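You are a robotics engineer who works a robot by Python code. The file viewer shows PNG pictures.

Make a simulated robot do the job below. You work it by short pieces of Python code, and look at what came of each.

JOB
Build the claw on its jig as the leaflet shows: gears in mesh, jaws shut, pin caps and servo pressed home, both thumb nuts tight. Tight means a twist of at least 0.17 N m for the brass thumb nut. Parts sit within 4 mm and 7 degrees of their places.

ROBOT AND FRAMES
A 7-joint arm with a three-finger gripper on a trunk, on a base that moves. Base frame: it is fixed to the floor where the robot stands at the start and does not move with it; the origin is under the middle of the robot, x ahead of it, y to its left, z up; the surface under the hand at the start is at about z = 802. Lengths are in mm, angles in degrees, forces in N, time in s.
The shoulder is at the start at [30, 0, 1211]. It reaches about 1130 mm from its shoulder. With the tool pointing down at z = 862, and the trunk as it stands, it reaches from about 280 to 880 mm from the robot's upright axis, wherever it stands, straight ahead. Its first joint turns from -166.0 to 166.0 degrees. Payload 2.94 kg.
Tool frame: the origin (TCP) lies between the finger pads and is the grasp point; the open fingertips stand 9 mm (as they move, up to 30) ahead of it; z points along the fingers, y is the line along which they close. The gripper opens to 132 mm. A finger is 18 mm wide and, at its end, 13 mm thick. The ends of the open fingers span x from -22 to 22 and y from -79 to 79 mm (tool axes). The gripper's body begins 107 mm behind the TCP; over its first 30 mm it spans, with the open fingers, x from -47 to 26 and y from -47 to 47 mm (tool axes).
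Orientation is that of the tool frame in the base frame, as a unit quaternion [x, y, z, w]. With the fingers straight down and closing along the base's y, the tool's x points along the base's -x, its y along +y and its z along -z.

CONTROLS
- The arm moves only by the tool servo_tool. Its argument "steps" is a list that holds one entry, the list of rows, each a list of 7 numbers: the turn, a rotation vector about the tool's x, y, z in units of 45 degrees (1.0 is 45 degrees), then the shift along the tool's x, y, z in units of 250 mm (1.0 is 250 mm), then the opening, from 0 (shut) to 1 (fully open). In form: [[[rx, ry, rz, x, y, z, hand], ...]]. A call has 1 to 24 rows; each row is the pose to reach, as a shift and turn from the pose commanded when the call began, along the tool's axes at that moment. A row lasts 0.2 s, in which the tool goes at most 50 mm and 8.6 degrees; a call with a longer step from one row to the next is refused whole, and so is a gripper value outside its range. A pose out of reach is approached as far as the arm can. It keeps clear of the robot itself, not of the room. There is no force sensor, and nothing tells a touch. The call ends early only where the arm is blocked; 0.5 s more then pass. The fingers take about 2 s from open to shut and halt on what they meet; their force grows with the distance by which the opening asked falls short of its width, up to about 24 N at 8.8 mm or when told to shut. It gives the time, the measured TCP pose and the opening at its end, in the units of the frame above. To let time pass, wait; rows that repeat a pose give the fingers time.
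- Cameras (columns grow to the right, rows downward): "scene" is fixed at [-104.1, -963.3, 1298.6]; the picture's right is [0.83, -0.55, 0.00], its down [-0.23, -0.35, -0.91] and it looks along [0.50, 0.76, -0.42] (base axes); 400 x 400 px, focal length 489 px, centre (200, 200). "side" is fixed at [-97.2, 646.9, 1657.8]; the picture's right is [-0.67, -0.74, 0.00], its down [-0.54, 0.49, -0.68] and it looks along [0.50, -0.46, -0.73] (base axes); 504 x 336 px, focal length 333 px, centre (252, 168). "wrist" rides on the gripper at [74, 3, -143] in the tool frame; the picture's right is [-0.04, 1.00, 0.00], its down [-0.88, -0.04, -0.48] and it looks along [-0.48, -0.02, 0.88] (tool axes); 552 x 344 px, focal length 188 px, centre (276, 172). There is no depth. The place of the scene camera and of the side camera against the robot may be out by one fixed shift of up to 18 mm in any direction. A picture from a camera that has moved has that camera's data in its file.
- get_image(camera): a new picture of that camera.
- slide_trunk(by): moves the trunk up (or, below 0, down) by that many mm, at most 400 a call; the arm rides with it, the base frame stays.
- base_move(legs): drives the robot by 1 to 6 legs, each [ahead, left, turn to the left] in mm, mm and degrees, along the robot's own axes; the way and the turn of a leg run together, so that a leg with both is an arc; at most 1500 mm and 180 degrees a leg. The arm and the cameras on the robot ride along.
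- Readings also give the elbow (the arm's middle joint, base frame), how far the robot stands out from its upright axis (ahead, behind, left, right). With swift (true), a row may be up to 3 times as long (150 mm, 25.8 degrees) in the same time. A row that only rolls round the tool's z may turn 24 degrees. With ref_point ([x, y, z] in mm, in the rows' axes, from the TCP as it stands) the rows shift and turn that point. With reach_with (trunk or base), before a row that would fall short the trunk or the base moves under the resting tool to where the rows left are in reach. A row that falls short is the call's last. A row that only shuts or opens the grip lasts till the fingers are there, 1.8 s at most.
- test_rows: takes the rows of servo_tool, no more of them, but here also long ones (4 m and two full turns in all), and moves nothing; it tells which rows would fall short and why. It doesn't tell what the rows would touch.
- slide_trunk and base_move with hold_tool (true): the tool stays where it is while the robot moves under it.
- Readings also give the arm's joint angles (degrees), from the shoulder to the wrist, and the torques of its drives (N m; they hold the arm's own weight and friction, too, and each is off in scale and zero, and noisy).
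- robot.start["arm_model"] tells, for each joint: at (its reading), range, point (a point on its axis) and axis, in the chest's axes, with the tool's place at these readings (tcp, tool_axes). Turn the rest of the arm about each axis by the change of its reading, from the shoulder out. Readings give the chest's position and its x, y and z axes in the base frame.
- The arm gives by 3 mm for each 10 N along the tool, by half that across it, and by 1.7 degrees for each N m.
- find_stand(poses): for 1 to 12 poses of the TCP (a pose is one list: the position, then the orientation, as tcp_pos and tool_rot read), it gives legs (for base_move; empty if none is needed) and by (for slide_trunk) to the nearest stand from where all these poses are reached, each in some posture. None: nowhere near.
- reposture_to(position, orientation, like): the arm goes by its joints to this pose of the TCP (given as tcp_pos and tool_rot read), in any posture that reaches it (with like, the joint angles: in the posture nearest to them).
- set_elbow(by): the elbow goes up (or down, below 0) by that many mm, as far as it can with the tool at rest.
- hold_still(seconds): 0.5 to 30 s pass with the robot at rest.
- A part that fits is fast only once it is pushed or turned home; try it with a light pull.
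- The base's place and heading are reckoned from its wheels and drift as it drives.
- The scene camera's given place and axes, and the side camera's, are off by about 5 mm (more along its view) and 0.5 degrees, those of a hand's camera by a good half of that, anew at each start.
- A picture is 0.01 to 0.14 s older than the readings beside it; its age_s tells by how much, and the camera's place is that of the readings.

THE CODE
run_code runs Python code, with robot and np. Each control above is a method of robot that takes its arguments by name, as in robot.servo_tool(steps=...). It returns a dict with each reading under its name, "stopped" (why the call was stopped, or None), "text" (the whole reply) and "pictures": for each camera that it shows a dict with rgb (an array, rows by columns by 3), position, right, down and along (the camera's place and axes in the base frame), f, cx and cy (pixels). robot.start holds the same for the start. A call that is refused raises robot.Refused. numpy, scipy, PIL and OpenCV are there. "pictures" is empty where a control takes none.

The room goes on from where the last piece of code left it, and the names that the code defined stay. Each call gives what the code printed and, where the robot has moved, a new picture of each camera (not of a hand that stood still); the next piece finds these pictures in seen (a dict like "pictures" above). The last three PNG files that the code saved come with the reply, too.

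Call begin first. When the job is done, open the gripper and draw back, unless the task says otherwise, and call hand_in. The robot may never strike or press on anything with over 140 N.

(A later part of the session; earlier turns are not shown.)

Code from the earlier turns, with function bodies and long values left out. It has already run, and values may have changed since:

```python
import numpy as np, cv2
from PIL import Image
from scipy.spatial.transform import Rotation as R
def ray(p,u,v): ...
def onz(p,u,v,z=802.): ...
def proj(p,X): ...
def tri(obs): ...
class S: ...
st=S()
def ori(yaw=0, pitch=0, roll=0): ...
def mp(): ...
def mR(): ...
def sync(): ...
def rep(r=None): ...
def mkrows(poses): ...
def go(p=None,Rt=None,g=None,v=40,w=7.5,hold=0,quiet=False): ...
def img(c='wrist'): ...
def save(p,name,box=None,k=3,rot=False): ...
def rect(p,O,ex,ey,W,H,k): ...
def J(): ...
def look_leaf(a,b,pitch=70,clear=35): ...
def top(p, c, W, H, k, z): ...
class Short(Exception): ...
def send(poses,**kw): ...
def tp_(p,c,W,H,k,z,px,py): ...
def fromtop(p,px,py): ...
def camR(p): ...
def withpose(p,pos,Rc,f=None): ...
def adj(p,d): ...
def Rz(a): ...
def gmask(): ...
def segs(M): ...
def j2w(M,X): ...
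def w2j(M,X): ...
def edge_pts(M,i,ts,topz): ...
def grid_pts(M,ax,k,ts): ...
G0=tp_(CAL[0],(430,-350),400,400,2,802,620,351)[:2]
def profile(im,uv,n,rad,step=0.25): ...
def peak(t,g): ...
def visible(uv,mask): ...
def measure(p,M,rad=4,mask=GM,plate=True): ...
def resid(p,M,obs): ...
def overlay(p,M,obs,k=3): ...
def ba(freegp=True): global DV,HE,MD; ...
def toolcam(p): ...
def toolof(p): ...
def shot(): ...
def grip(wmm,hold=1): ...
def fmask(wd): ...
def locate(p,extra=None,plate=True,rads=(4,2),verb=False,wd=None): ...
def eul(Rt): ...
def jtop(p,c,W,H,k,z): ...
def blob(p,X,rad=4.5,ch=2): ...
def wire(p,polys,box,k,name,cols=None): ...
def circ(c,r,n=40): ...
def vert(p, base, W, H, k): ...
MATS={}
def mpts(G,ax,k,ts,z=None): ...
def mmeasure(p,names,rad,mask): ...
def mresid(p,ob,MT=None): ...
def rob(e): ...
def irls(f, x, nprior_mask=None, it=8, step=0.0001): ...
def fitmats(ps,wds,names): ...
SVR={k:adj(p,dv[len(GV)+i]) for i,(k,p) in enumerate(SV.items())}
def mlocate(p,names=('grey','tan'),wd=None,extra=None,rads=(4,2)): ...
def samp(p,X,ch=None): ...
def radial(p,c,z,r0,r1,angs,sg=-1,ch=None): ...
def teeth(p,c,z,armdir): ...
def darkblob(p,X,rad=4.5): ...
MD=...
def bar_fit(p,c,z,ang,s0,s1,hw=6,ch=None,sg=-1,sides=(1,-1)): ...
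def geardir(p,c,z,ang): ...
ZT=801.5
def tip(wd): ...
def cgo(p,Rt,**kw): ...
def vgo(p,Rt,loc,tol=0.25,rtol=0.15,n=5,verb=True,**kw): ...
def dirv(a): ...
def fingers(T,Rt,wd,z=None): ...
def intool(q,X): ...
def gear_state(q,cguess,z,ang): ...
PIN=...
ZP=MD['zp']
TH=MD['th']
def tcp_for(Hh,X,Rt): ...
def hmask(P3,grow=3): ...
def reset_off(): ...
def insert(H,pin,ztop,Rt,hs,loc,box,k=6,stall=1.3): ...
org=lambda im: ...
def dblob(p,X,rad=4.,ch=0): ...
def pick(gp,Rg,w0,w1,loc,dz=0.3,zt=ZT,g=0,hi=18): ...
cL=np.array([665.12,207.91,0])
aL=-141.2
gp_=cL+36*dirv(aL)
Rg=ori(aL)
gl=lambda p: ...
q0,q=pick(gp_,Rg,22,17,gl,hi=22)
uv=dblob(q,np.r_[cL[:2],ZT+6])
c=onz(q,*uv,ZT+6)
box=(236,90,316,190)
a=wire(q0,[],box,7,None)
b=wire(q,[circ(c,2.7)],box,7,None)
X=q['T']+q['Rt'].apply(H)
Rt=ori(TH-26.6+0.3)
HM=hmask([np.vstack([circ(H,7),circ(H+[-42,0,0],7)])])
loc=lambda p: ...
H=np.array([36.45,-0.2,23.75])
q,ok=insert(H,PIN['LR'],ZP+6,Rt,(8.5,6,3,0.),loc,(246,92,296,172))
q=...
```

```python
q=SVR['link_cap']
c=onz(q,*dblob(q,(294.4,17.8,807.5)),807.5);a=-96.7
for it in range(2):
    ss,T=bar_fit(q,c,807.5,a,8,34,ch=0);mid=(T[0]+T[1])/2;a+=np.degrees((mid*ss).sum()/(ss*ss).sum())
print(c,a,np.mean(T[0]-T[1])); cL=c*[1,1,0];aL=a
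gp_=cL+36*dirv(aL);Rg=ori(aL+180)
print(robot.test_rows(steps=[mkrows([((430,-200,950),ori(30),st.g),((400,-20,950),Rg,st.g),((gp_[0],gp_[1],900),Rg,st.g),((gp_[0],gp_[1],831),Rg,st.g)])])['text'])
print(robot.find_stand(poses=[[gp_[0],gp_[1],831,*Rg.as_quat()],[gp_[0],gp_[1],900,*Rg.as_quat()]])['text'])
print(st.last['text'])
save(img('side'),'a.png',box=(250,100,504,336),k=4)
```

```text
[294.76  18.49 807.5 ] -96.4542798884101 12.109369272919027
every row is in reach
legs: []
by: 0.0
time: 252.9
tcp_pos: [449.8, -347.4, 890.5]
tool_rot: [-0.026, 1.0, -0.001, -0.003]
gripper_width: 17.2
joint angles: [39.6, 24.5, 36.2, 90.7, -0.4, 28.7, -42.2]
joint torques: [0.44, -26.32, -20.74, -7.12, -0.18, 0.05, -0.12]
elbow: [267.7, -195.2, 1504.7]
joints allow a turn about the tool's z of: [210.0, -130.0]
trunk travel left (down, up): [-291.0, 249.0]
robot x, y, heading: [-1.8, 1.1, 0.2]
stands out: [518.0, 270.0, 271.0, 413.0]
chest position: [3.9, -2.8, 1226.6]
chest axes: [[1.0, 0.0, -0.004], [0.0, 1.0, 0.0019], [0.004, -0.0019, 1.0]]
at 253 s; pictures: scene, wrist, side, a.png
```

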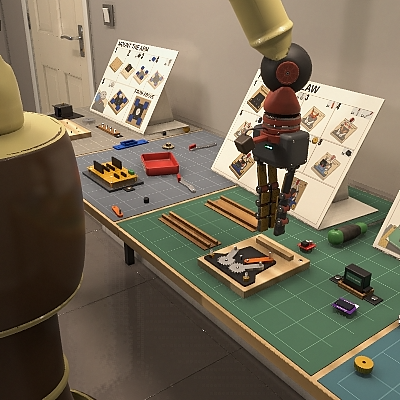

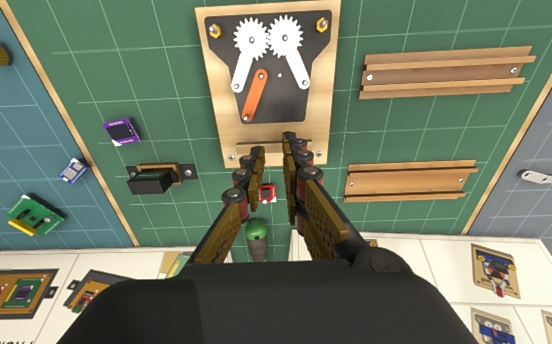

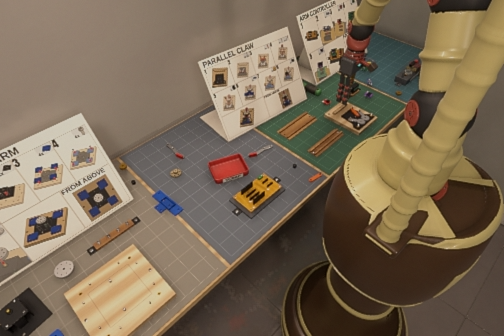

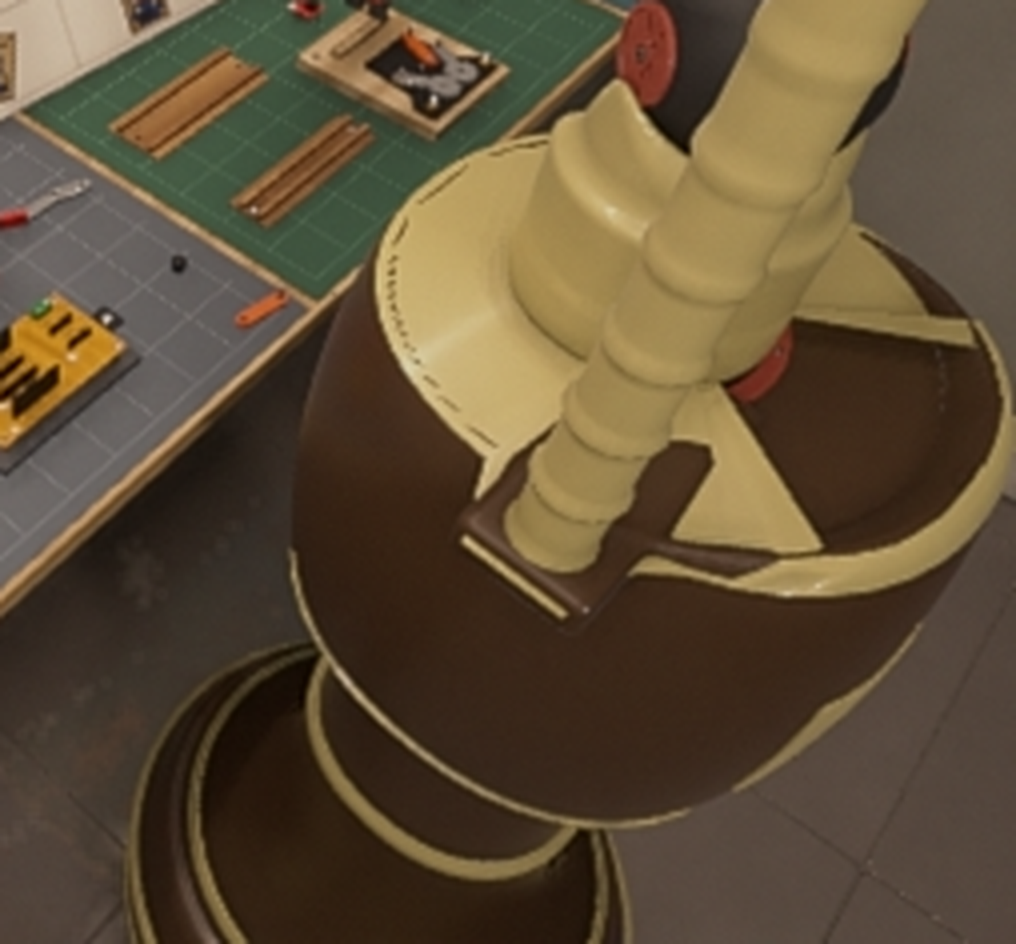

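```python
grip(22)
go((430,-200,940),ori(40)); go((400,-20,920),Rg); print(J())
go((340,-18,890)); print(J())
go((gp_[0],gp_[1],865),v=15,hold=1); print(J())
q=mlocate(shot(),['grey']);print(q['T'],q['med'],q['n'])
wire(q,fingers(q['T'],q['Rt'],22,ZT+6),(206,100,346,220),8,'a.png');
```

```text
t 253.9 tcp [450.8, -347.6, 890.3] err [0.4 0.6 0.3] rot err [-0.2 -0.  -0.2] w 22.4 stopped None
t 255.5 tcp [430.9, -198.7, 939.4] err [ 0.9  1.3 -0.6] rot err [-0.   0.1 -0. ] w 22.4 stopped None
t 258.0 tcp [399.7, -18.7, 920.7] err [-0.3  1.3  0.7] rot err [-0.2  0.  -0. ] w 22.4 stopped None
[2.9, 3.4, 43.5, 115.9, -0.5, 17.1, -86.0]
t 258.9 tcp [339.4, -18.6, 891.5] err [-0.6 -0.6  1.5] rot err [-0.2 -0.2 -0. ] w 22.4 stopped None
[3.4, 1.6, 48.5, 121.4, -1.0, 8.3, -85.9]
t 260.4 tcp [290.6, -17.9, 865.5] err [-0.1 -0.6  0.5] rot err [-0.2  0.  -0. ] w 22.4 stopped None
[3.9, -1.2, 52.5, 125.7, -2.9, 2.8, -84.5]
[292.57 -17.82 865.64] 0.044267531527393475 83
at 260 s; pictures: scene, wrist, side, a.png
```

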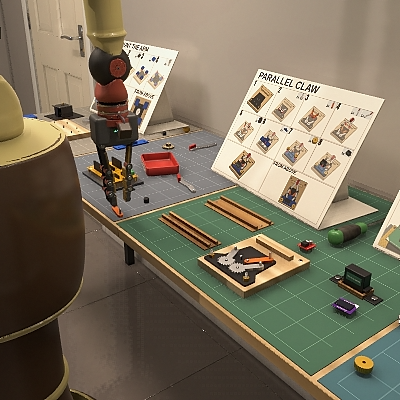

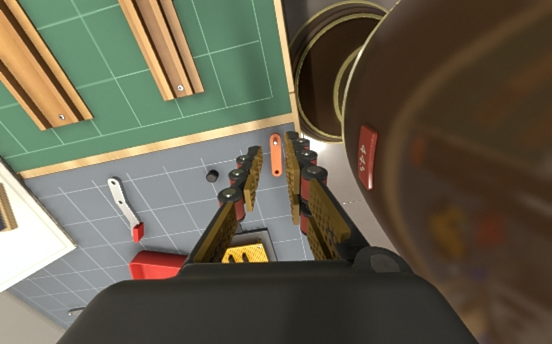

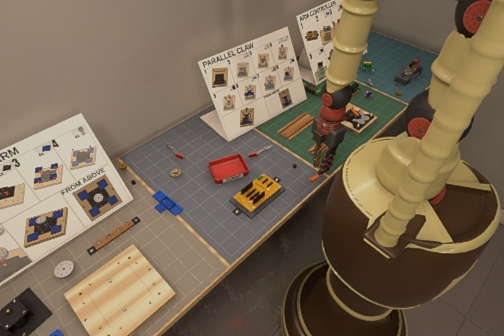

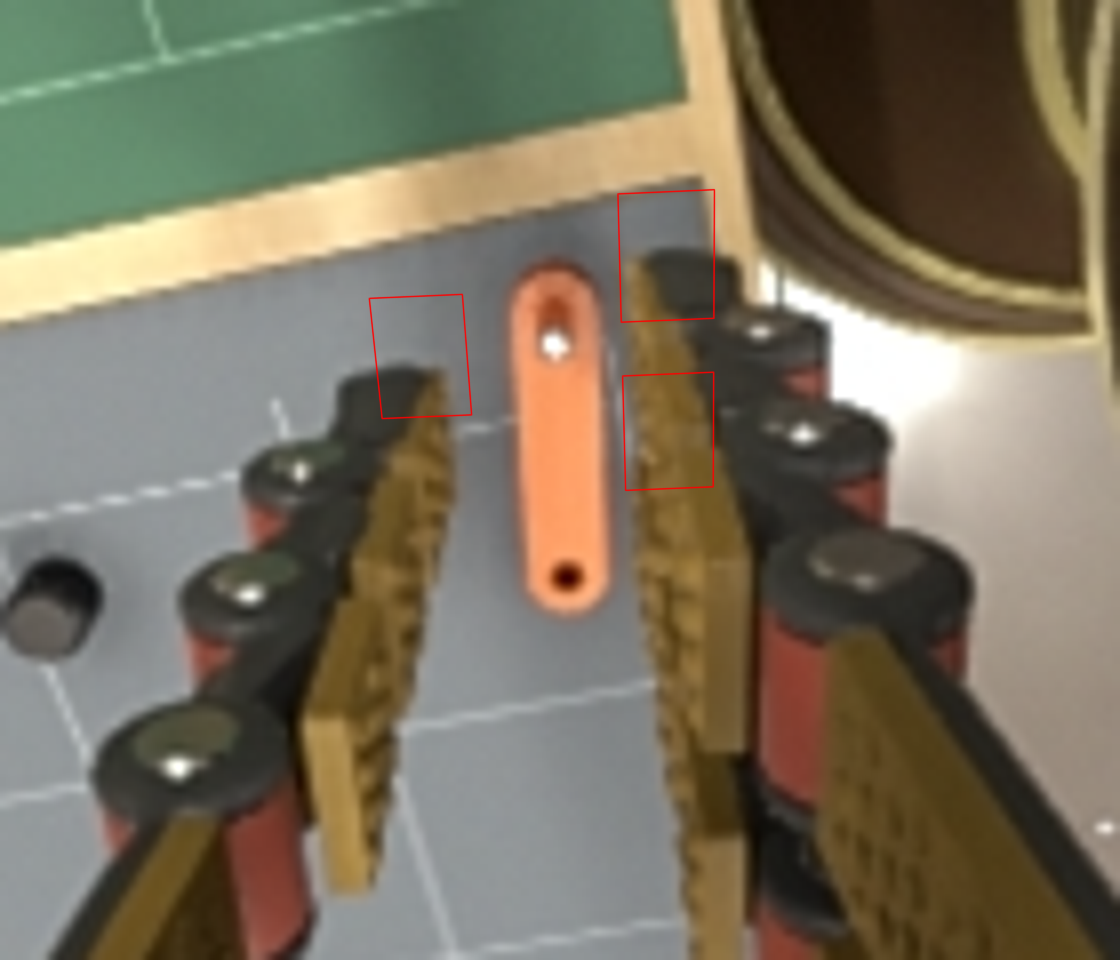

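```python
MATS['green']=dict(o=G0+[MD['gx'],MD['gy']],th=MD['gth'],px=50.,py=50.,ki=(-3,5),kj=(-2,7),z=MD['zt'])
def vgo(p,Rt,loc,tol=0.25,rtol=0.15,n=5,verb=True,**kw):
    p=np.asarray(p,float)
    for i in range(n):
        cgo(p,Rt,**kw); q=loc(shot()); e=p-q['T']; er=(Rt*q['Rt'].inv()).as_rotvec(degrees=True)
        if verb: print('  vis',q['T'],'e',e,'er',er,'med %.2f'%q['med'],q['n'])
        if q['med']>0.25 or q['n']<60: raise Exception('bad localisation')
        if np.abs(e).max()<tol and np.abs(er).max()<max(rtol,0.5): break
        gk=0.8 if i==0 else 0.6
        st.off=st.off+gk*e
        if np.abs(er).max()>0.5: st.roff=R.from_rotvec(0.6*er,degrees=True)*st.roff
    return q
gl=lambda p:mlocate(p,['grey','green'])
q=gl(shot());print(q['T'],q['med'],q['n'])
c=onz(q,*dblob(q,np.r_[cL[:2],807.5],3.5),807.5);print(c,cL)
q0,q=pick(gp_,Rg,22,17,gl,hi=22); print(J())
uv=dblob(q,np.r_[cL[:2],ZT+6],3.5);c=onz(q,*uv,ZT+6);H=intool(q,c);print(uv,c,H)
box=(236,125,316,205)
a=wire(q0,[],box,7,None);b=wire(q,[circ(c,2.7)],box,7,None)
go(st.p+[0,0,15],v=10,hold=1)
q=gl(shot());X=q['T']+q['Rt'].apply(H);print(dblob(q,X,3.5))
Image.fromarray(np.hstack([a,b,wire(q,[],box,7,None)])).save('a.png')
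```

```text
[291.04 -18.15 865.41] 0.08784658517804117 149
[293.62  18.26 807.5 ] [294.76  18.49   0.  ]
t 260.9 tcp [290.5, -17.9, 865.5] err [-0.2 -0.6  0.5] rot err [-0.2  0.  -0. ] w 22.4 stopped None
  vis [290.17 -17.27 853.99] e [ 0.54 -0.01 -0.09] er [-0.06  0.25  0.11] med 0.09 145
t 263.0 tcp [290.6, -17.0, 854.9] err [-0.1  0.3  1. ] rot err [-0.2  0.3 -0. ] w 17.3 stopped None
  vis [290.03 -17.54 840.11] e [ 0.68  0.26 -0.5 ] er [-0.09  0.02  0.1 ] med 0.07 130
  vis [291.49 -17.71 839.67] e [-0.78  0.44 -0.06] er [-0.02  0.03  0.14] med 0.08 133
  vis [290.68 -16.98 839.41] e [ 0.02 -0.3   0.2 ] er [-0.    0.01  0.12] med 0.08 131
  vis [290.64 -16.85 831.61] e [ 0.07 -0.43 -0.  ] er [-0.02  0.02  0.09] med 0.10 126
t 268.0 tcp [289.5, -16.7, 830.7] err [-1.3  0.1 -0.5] rot err [ 0.2 -0.   0.1] w 12.0 stopped None
[290.19 -16.6  831.34] [-0.15 -0.34 83.43]
[3.9, 1.4, 59.5, 119.8, -8.3, -0.9, -79.1]
[275.27 186.31] [294.32  18.44 807.5 ] [-35.14  -0.03  24.05]
t 268.9 tcp [291.0, -15.9, 847.5] err [0.2 0.9 1.3] rot err [ 0.2 -0.   0.1] w 12.0 stopped None
[275.23 186.54]
at 269 s; pictures: scene, wrist, side, a.png
```

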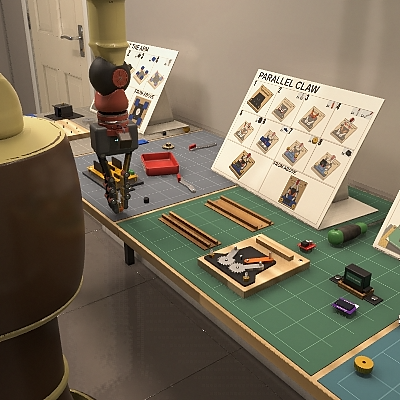

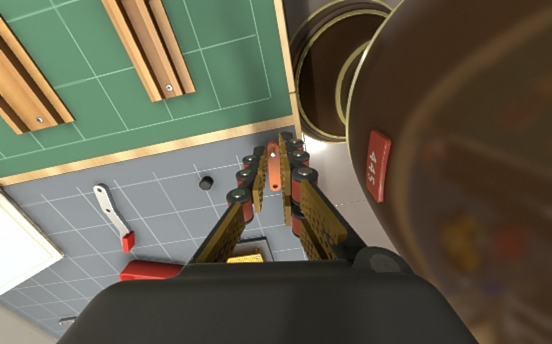

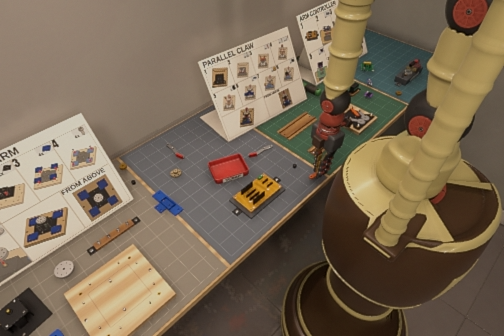

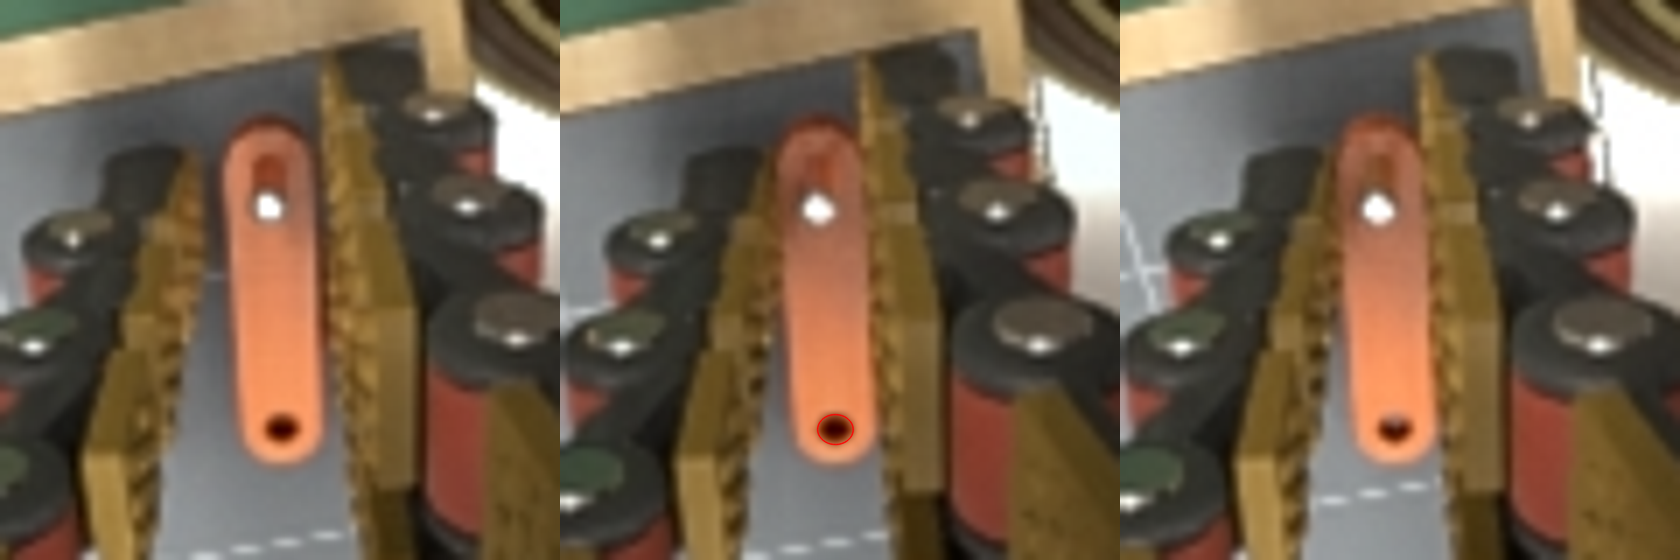

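```python
reset_off()
go((300,-18,890),Rg,v=20); print(J()); go((400,-30,920),v=25); print(J())
go((460,-180,940),ori(-20)); go((430,-320,930),ori(-150)); print(J())
Rt=ori(TH+25.8-180)
HM=hmask([np.vstack([circ(H,7),circ(H+[42,0,0],7)])])
loc=lambda p:locate(p,HM)
q=vgo(tcp_for(H,PIN['LL']+[0,0,ZP+6+25],Rt),Rt,loc,tol=0.6,rtol=0.4,n=3)
print(dblob(q,q['T']+q['Rt'].apply(H),3.5))
gearL=circ(j2w(MD,[38.6,33.35,ZP+6]),6.2)
wire(q,[circ(PIN[k]+[0,0,ZP+7],2.5) for k in PIN]+fingers(q['T'],q['Rt'],17,ZP+6)+[gearL],(206,110,346,230),8,'b.png');
```

```text
t 269.9 tcp [299.7, -16.8, 890.0] err [-0.3  1.2  0. ] rot err [0.2 0.1 0.1] w 12.0 stopped None
[4.1, 12.5, 30.1, 138.1, -12.8, -1.0, -74.8]
t 271.4 tcp [401.6, -29.8, 920.0] err [1.6 0.2 0. ] rot err [0.2 0.1 0.1] w 12.0 stopped None
[4.9, 17.3, 18.7, 130.7, 1.0, 13.1, -89.4]
t 274.6 tcp [460.0, -181.3, 940.4] err [ 0.  -1.3  0.4] rot err [-0.2  0.   0.2] w 12.0 stopped None
t 279.5 tcp [429.7, -320.1, 929.8] err [-0.3 -0.1 -0.2] rot err [-0.   0.1  0.1] w 12.0 stopped None
[38.7, 26.8, 16.8, 109.7, -0.3, 26.6, 111.5]
  vis [ 411.22 -325.25  876.23] e [ 0.36 -0.73 -0.03] er [ 0.08 -0.05  0.18] med 0.07 512
  vis [ 411.54 -325.95  876.31] e [ 0.04 -0.02 -0.12] er [ 0.05 -0.06  0.2 ] med 0.07 512
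[275.09 186.22]
at 282 s; pictures: scene, wrist, side, b.png
```

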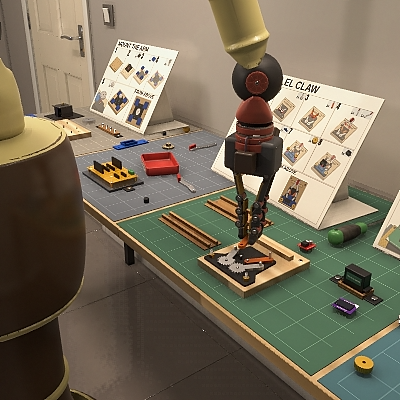

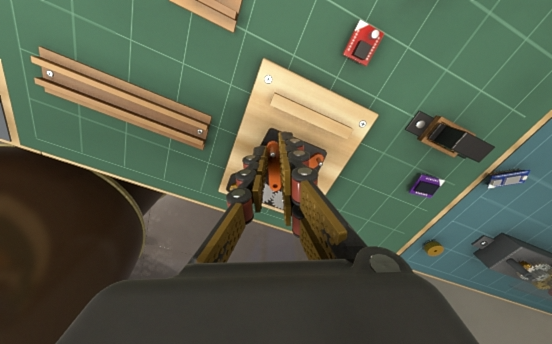

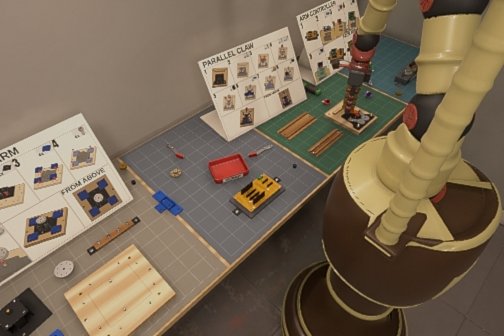

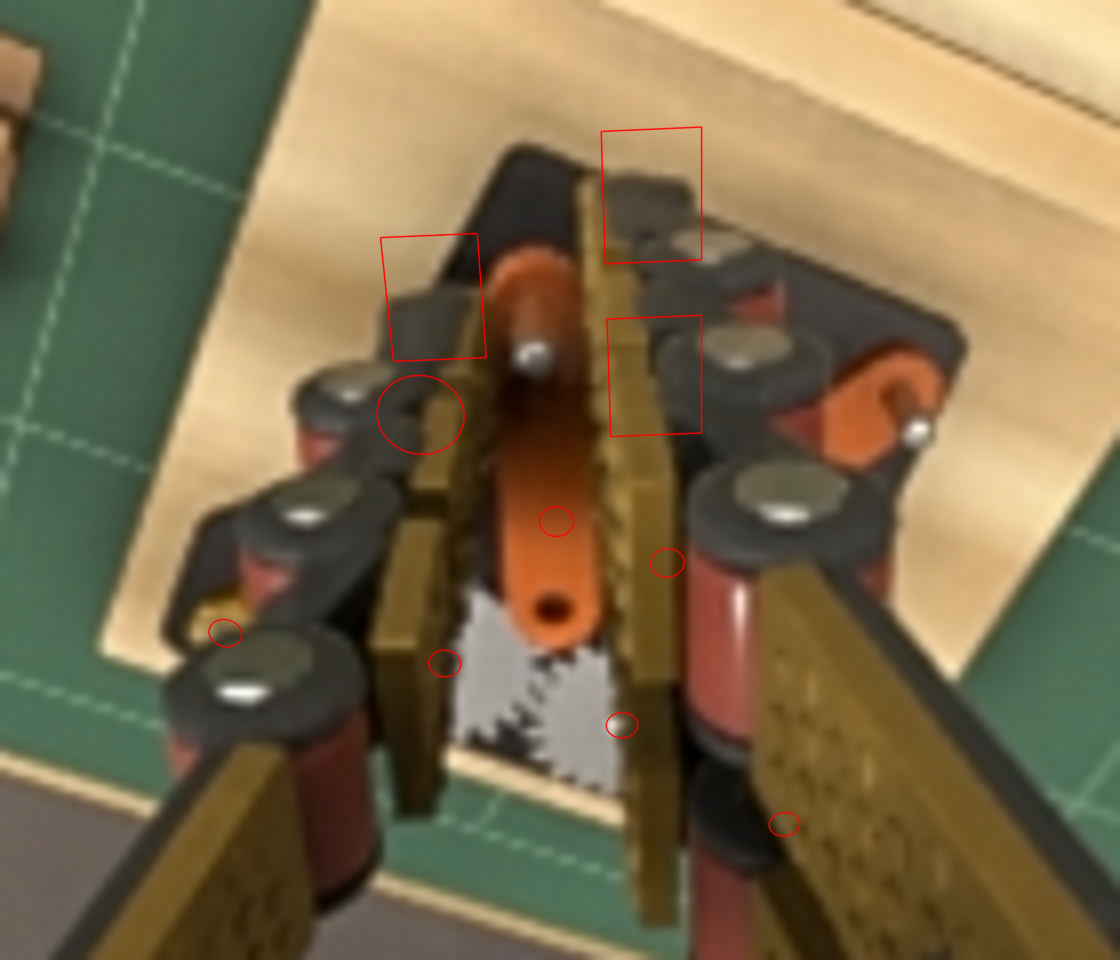

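```python
H=np.array([-35.1,-0.1,24.05])
q=vgo(tcp_for(H,PIN['LL']+[0,0,ZP+6+11.5],Rt),Rt,loc,tol=0.35,rtol=0.4,n=6)
q,ok=insert(H,PIN['LL'],ZP+6,Rt,(8.5,6,3,0.),loc,(251,135,301,215))
if ok:
    grip(17,3); go(st.p+[0,0,26],v=5); reset_off(); grip(90)
    LV=[]
    for pos,yaw in [((40,0),-150),((30,0),-180),((55,-20),-90),((110,0),0),((70,0),0),((55,20),90)]:
        go(j2w(MD,[*pos,882]),ori(TH+yaw),hold=1,quiet=True); LV.append(locate(shot()))
    go(j2w(MD,[100,0,890]),ori(TH),hold=1)
    Image.fromarray(np.vstack([np.hstack([jtop(q,(45,0),100,80,5.5,ZP+6) for q in LV[i:i+3]]) for i in(0,3)])).save('b.png')
```

```text
vis [ 412.19 -326.03  863.14] e [-0.61 -0.03 -0.45] er [ 0.05 -0.04  0.2 ] med 0.07 496
  vis [ 411.55 -325.93  862.13] e [ 0.03 -0.13  0.56] er [ 0.05 -0.05  0.21] med 0.07 497
  vis [ 411.75 -326.31  862.41] e [-0.17  0.26  0.28] er [ 0.05 -0.05  0.21] med 0.07 495
8.5 hole-pin [-0.7  -0.03  9.09] eul [   0.01   -0.07 -151.33] [-27.24, -18.08, -4.92] 12.0 med 0.07
6 hole-pin [-0.46 -0.44  6.85] eul [   0.02   -0.09 -151.35] [-25.83, -16.84, -5.33] 12.0 med 0.07
3 hole-pin [-0.4  -0.46  3.66] eul [  -0.01   -0.02 -151.39] [-26.91, -18.17, -5.97] 12.0 med 0.07
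0.0 hole-pin [-0.52 -0.35  0.84] eul [   0.06   -0.   -151.33] [-26.33, -17.41, -4.4] 12.0 med 0.06
t 289.1 tcp [410.8, -325.9, 851.5] err [-0.6  0.8  0.4] rot err [-0.   0.1 -0.2] w 17.1 stopped None
t 290.8 tcp [410.8, -325.4, 876.7] err [-0.6  1.3 -0.4] rot err [-0.   0.1 -0.2] w 17.1 stopped None
t 292.3 tcp [411.3, -325.7, 877.7] err [-0.1  1.   0.6] rot err [ 0.1  0.4 -0.2] w 89.5 stopped None
t 308.0 tcp [450.2, -347.9, 889.8] err [-0.2  0.3 -0.2] rot err [ 0.1 -0.1 -0.1] w 89.5 stopped None
at 308 s; pictures: scene, wrist, side, a.png, b.png
```

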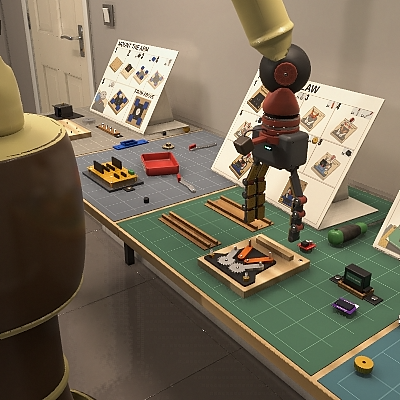

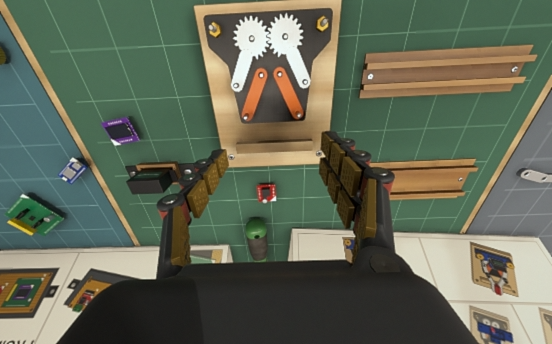

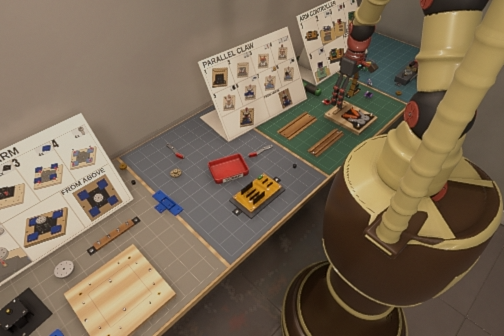

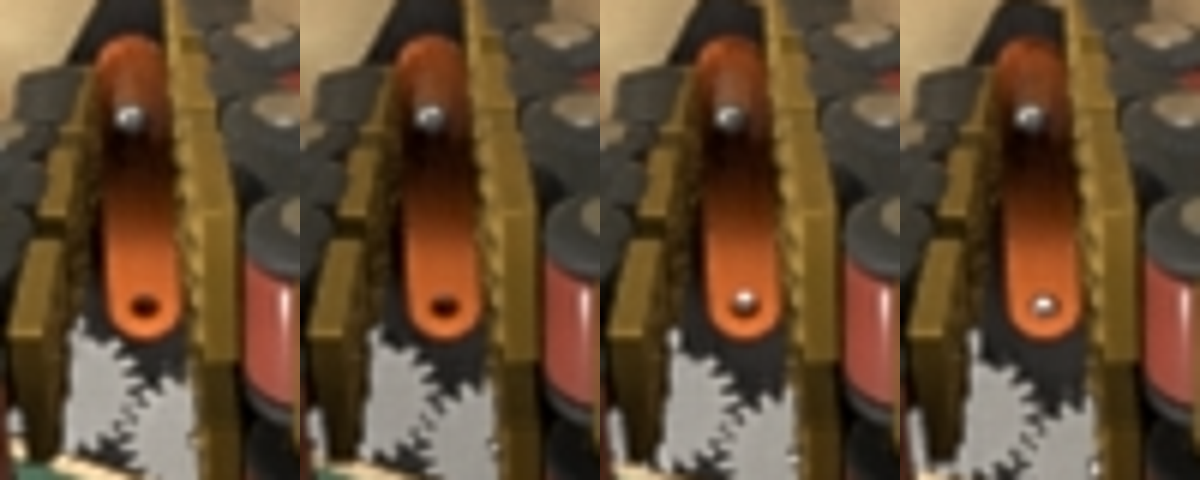

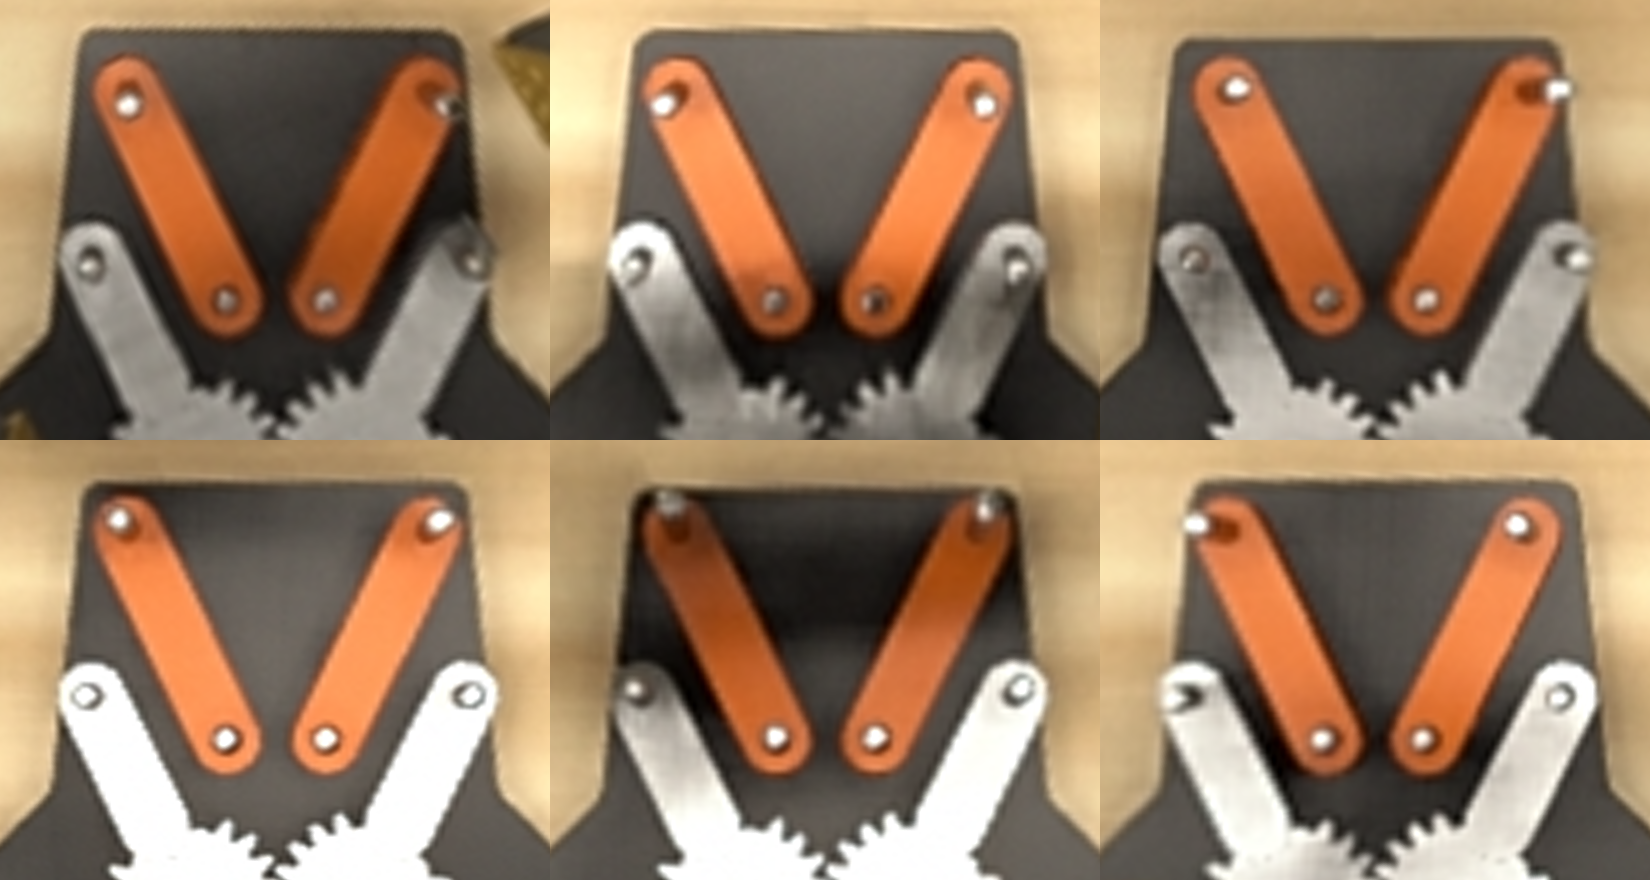

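```python
def circfit(p,c,z,r,a0,a1,ch=None,sg=-1,dr=1.8,fixr=False):
    c=np.array(c[:2],float);angs=np.radians(np.arange(a0,a1,5.))
    for it in range(3):
        o,m,ok=radial(p,c,z,r-dr,r+dr,angs,sg,ch)
        A=np.c_[np.cos(angs),np.sin(angs),np.ones(len(angs))*(0 if fixr else 1)];wt=ok*np.clip(m,0,np.median(m))
        for k in range(4):
            x=np.linalg.lstsq(A*wt[:,None],(o-r)*wt,rcond=None)[0];e=o-r-A@x;wt=ok*np.clip(m,0,np.median(m))/np.sqrt(1+(e/.2)**2)
        c+=x[:2];r+=x[2]
    return np.r_[c,z],r,np.median(np.abs(e))
for n,X in dict(LinkL=(68.5,27.3,840),LinkR=(68.3,-27.8,840)).items():
    X=j2w(MD,X)
    for it in range(2):
        ob=[(p,*blob(p,X,4)) for p in LV]; X,e=tri(ob)
    print(n,w2j(MD,X),np.std(e))
for n,X,an in (('GL',(38.6,33.35),26),('GR',(38.5,-34.1),-26.6)):
    for i in (1,3,4):
        c,r,e=circfit(LV[i],j2w(MD,[*X,0]),ZP+6,6.2,TH+an-100,TH+an+100,ch=2);print(n,i,w2j(MD,c),round(r,2),round(e,2))
    print(n,[round(geardir(LV[i],PIN[n],ZP+6,TH+an)[0]-TH,2) for i in (1,3,4,5)])
X=j2w(MD,[38.6,33.35,833]);print(w2j(MD,tri([(LV[i],*blob(LV[i],X,2.5)) for i in (0,1,2)])[0]))
X=j2w(MD,[38.5,-34.1,833]);print(w2j(MD,tri([(LV[i],*blob(LV[i],X,2.5)) for i in (0,1,2)])[0]))
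q=SVR['jaw1']
h1=onz(q,*dblob(q,tp_(None,(505,40),160,200,5,806,1391-800,516)),807.5);h2=onz(q,*dblob(q,tp_(None,(505,40),160,200,5,806,1242-800,478)),807.5)
print(h1,h2,np.linalg.norm(h2-h1),np.degrees(np.arctan2(*(h2-h1)[1::-1])))
J1h=(h1,h2)
def partview(q,h1,ang,k=9,z=807.5,W=60,H=125,back=12):
    ex=dirv(ang);ey=dirv(ang+90);im=rect(q,np.r_[h1[:2],z]+ex*(H-back)+ey*W/2,-ey,-ex,W,H,k).copy()
    for t in range(-30,31,10): cv2.line(im,(int((W/2-t)*k),0),(int((W/2-t)*k),H*k),(0,0,255),1)
    for t in range(0,H,10): cv2.line(im,(0,int((H-back-t)*k)),(W*k,int((H-back-t)*k)),(0,0,255),1)
    return im
a1=np.degrees(np.arctan2(*(h2-h1)[1::-1]))
q=SVR['link2']
g1=onz(q,*dblob(q,tp_(None,(680,240),200,200,4,806,244,65)),807.5);g2=onz(q,*dblob(q,tp_(None,(680,240),200,200,4,806,258,186)),807.5)
a2=np.degrees(np.arctan2(*(g2-g1)[1::-1]));print(g1,g2,np.linalg.norm(g2-g1),a2)
Image.fromarray(np.hstack([partview(SVR['jaw1'],h1,a1-11.3),partview(q,g1,a2+11.3)])).save('a.png')
```

```text
LinkL [ 68.62  26.84 841.39] 0.28321075779944044
LinkR [ 68.25 -27.3  839.73] 0.34960294939005054
GL 1 [ 38.49  33.3  827.14] 5.98 0.08
GL 3 [ 38.52  33.39 827.14] 5.99 0.08
GL 4 [ 39.92  32.49 827.14] 4.69 0.21
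GL [np.float64(26.14), np.float64(25.99), np.float64(25.85), np.float64(25.82)]
GR 1 [ 38.37 -34.2  827.14] 5.94 0.11
GR 3 [ 38.77 -34.34 827.14] 5.96 0.07
GR 4 [ 38.99 -34.33 827.14] 5.88 0.09
GR [np.float64(-27.03), np.float64(-27.14), np.float64(-27.11), np.float64(-27.02)]
[ 39.01  35.04 832.29]
[ 38.75 -33.74 834.21]
[501.63   1.71 807.5 ] [509.1   31.32 807.5 ] 30.531196053542715 75.83180838088099
[763.07 279.04 807.5 ] [732.76 275.39 807.5 ] 30.537154581373457 -173.13142551121294
at 308 s; pictures: a.png
```

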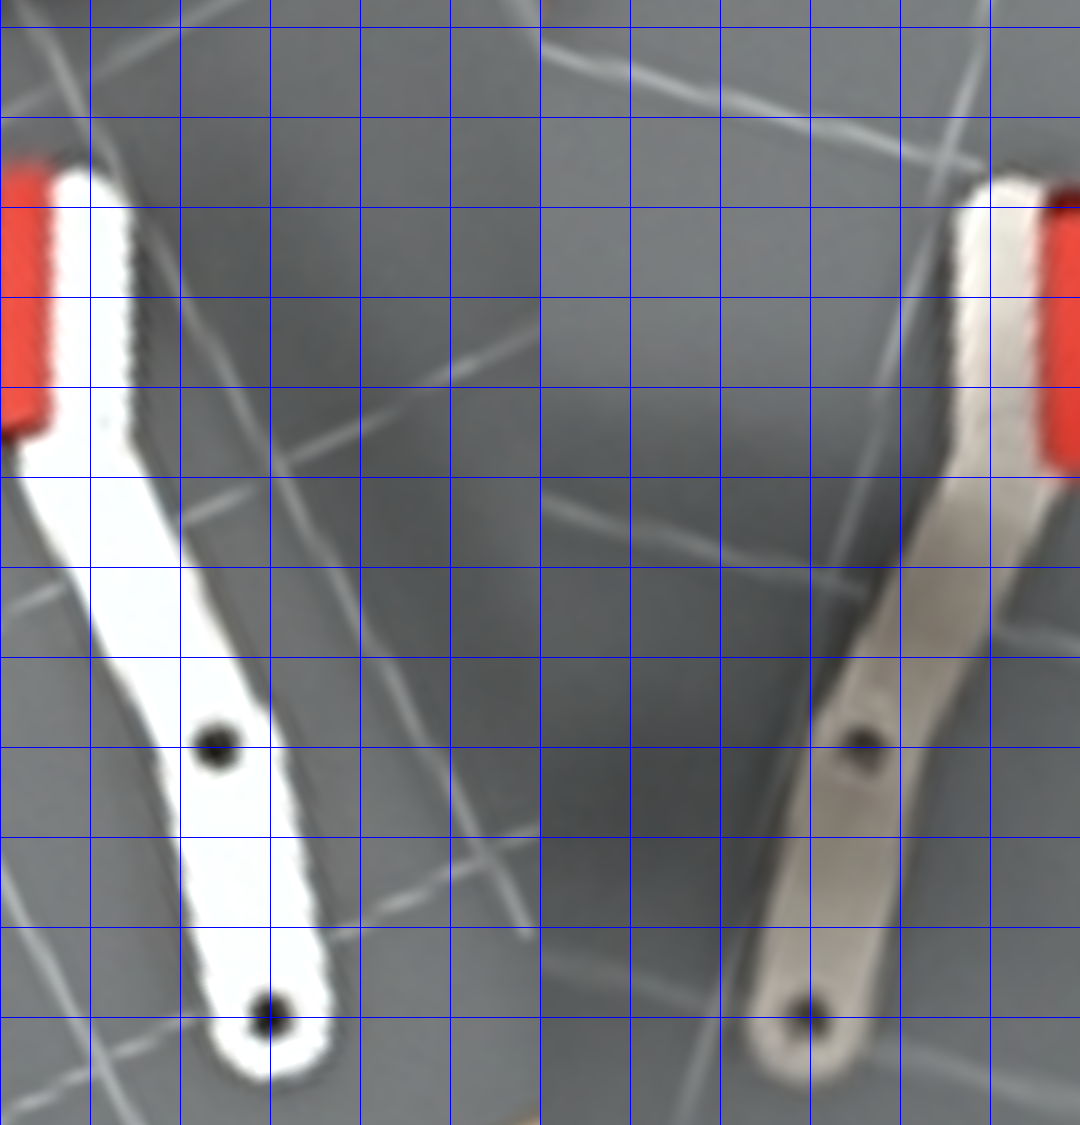

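```python
for n,X,an in (('LL',(68.6,26.85),25.3),('LR',(68.3,-27.3),-26)):
    for i in (0,1,2,3,5):
        c,r,e=circfit(LV[i],j2w(MD,[*X,0]),ZP+6,6.0,TH+an-100,TH+an+100,ch=org,fixr=True);print(n,i,w2j(MD,c),round(r,2),round(e,2))
reset_off(); grip(24)
gp_=(h1+h2)/2;Rg=ori(a1+180)
go((450,-280,940),ori(-20)); go((500,-20,940),Rg); go((gp_[0],gp_[1],875)); print(J())
q0,q=pick(gp_,Rg,24,18.5,gl,hi=22,dz=0.3)
box=(236,100,316,200)
a=wire(q0,[],box,7,None)
us=[dblob(q,h,3.5) for h in(h1,h2)];cs=[onz(q,*u,ZT+6) for u in us];HH=[intool(q,c) for c in cs];print(us,cs,HH,np.linalg.norm(HH[0]-HH[1]))
b=wire(q,[circ(c,2.7) for c in cs],box,7,None)
go(st.p+[0,0,15],v=10,hold=1)
q=gl(shot());print([dblob(q,q['T']+q['Rt'].apply(h),3.5) for h in HH])
Image.fromarray(np.hstack([a,b,wire(q,[],box,7,None)])).save('a.png')
```

```text
LL 0 [ 68.65  26.88 827.14] 6.0 0.08
LL 1 [ 68.56  26.67 827.14] 6.0 0.15
LL 2 [ 68.56  27.   827.14] 6.0 0.19
LL 3 [ 68.95  27.03 827.14] 6.0 0.11
LL 5 [ 68.5   26.49 827.14] 6.0 0.23
LR 0 [ 68.64 -26.83 827.14] 6.0 0.13
LR 1 [ 68.49 -27.42 827.14] 6.0 0.08
LR 2 [ 68.54 -27.22 827.14] 6.0 0.23
LR 3 [ 68.59 -27.84 827.14] 6.0 0.1
LR 5 [ 68.32 -27.77 827.14] 6.0 0.1
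t 309.5 tcp [450.1, -347.5, 889.8] err [-0.3  0.7 -0.2] rot err [ 0.2  0.  -0.2] w 24.4 stopped None
t 310.9 tcp [450.4, -279.0, 940.0] err [0.4 1.  0. ] rot err [0.1 0.3 0.1] w 24.4 stopped None
t 314.5 tcp [500.0, -19.5, 940.4] err [0.  0.5 0.4] rot err [-0.2 -0.1 -0.1] w 24.4 stopped None
t 316.1 tcp [507.1, 17.2, 875.6] err [1.7 0.7 0.6] rot err [-0.3 -0.2 -0.1] w 24.4 stopped None
[-2.1, 25.3, 29.5, 107.0, -0.7, 17.9, 107.1]
t 317.3 tcp [505.2, 17.7, 876.3] err [-0.2  1.2  1.3] rot err [-0.2 -0.1 -0.1] w 24.4 stopped None
  vis [505.58  17.05 855.75] e [-0.21 -0.54 -1.65] er [0.28 0.09 0.1 ] med 0.05 336
  vis [506.01  17.01 854.18] e [-0.64 -0.49 -0.08] er [0.25 0.08 0.1 ] med 0.04 337
  vis [505.84  16.15 853.61] e [-0.47  0.37  0.49] er [0.25 0.08 0.11] med 0.04 336
t 320.7 tcp [504.0, 16.6, 853.6] err [-0.8  0.8  0.9] rot err [-0.4 -0.  -0.2] w 18.5 stopped None
  vis [505.26  15.66 839.33] e [0.11 0.86 0.47] er [-0.    0.06  0.07] med 0.04 318
  vis [505.09  16.5  839.53] e [0.28 0.02 0.27] er [0.01 0.03 0.09] med 0.04 317
  vis [504.57  16.23 831.11] e [0.8  0.29 0.69] er [0.   0.01 0.08] med 0.04 309
  vis [506.47  16.39 831.49] e [-1.11  0.12  0.3 ] er [-0.01  0.01  0.08] med 0.04 308
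t 325.4 tcp [506.1, 16.9, 831.9] err [0.6 0.2 0.5] rot err [-0.1  0.1 -0.2] w 12.4 stopped None
[505.99  16.94 832.01] [  -0.02   -0.05 -104.26]
[array([274.16, 169.85]), array([272.74, 141.04])] [array([501.86,   1.86, 807.5 ]), array([509.54,  31.47, 807.5 ])] [array([-15.61,  -0.28,  24.52]), array([14.97, -0.13, 24.5 ])] 30.58214002418833
t 326.4 tcp [505.3, 17.4, 844.9] err [-0.2  0.7 -1.5] rot err [-0.1  0.1 -0.2] w 12.4 stopped None
[array([274.2 , 169.96]), array([272.63, 140.65])]
at 326 s; pictures: scene, wrist, side, a.png
```

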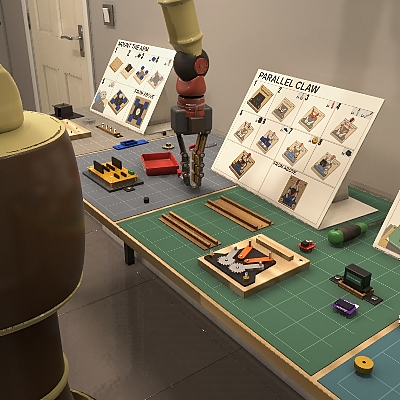

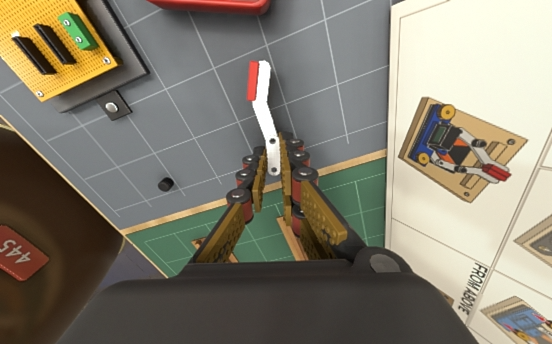

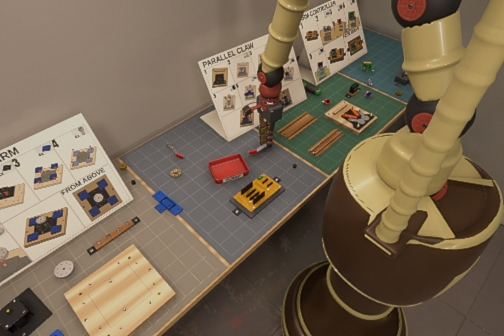

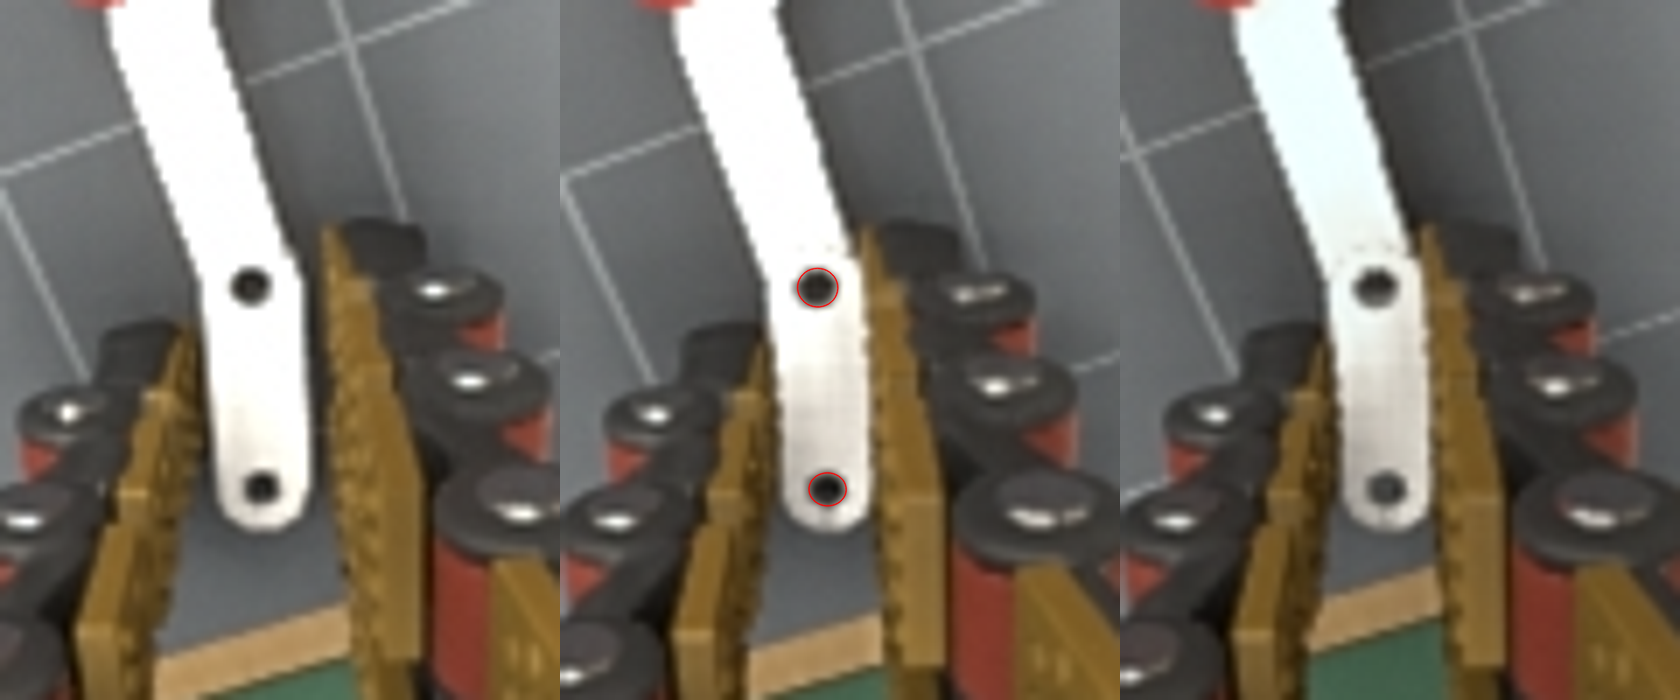

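```python
for h in(h1,h2): print(tri([(p,*dblob(p,h,3.5)) for p in (SVR['jaw1'],q0)]))
go(st.p+[0,0,80]); reset_off()
go((490,-150,940),ori(-130)); go((420,-370,920),ori(-163)); print(J())
MP=dict(gL=j2w(MD,[38.5,33.35,0]),gR=j2w(MD,[38.5,-34.2,0]),lL=j2w(MD,[68.6,26.85,0]),lR=j2w(MD,[68.4,-27.4,0]))
def two_hole(HH,p1,p2):
    dw=p2-p1; dh=HH[1]-HH[0]
    yaw=np.degrees(np.arctan2(dw[1],dw[0]))-np.degrees(np.arctan2(dh[1],-dh[0]))
    return (HH[0]+HH[1])/2,(p1+p2)/2,ori(yaw)
H,pin,Rt=two_hole(HH,MP['gR'],MP['lR']);print(eul(Rt))
HM=hmask([np.vstack([circ(HH[0],8),circ(HH[1],8)]),np.vstack([circ(HH[1],8),circ(HH[1]+[36,-12,0],11)]),np.vstack([circ(HH[1]+[36,-12,-8],11),circ(HH[1]+[60,-7,-8],11),circ(HH[1]+[60,-7,6],11)])])
loc=lambda p:locate(p,HM)
q=vgo(tcp_for(H,pin+[0,0,ZP+12+26],Rt),Rt,loc,tol=0.6,rtol=0.4,n=3)
print([dblob(q,q['T']+q['Rt'].apply(h),3.5) for h in HH])
wire(q,[circ(MP[k]+[0,0,ZP+12],2.5) for k in MP]+fingers(q['T'],q['Rt'],18,ZP+6),(186,50,346,210),7,'b.png');
```

```text
(array([501.67,   1.66, 806.8 ]), [array([ 0. , -0.1]), array([0.1, 0. ])])
(array([509.26,  31.34, 806.67]), [array([ 0., -0.]), array([0., 0.])])
t 327.2 tcp [506.9, 16.0, 927.3] err [ 1.4 -0.7  0.9] rot err [-0.1  0.1 -0.2] w 12.4 stopped None
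t 329.4 tcp [490.8, -149.6, 939.9] err [ 0.8  0.4 -0.1] rot err [-0.1  0.3 -0.2] w 12.4 stopped None
t 331.2 tcp [419.6, -369.4, 919.3] err [-0.4  0.6 -0.7] rot err [-0.  -0.  -0.1] w 12.4 stopped None
[43.6, 25.7, 26.6, 99.4, 0.1, 27.9, 119.3]
[   0.      0.   -163.82]
  vis [ 405.86 -381.32  884.09] e [ 0.11 -0.23 -0.44] er [-0.15 -0.15 -0.15] med 0.07 520
[array([275.4 , 169.66]), array([273.71, 141.54])]
at 332 s; pictures: scene, wrist, side, b.png
```

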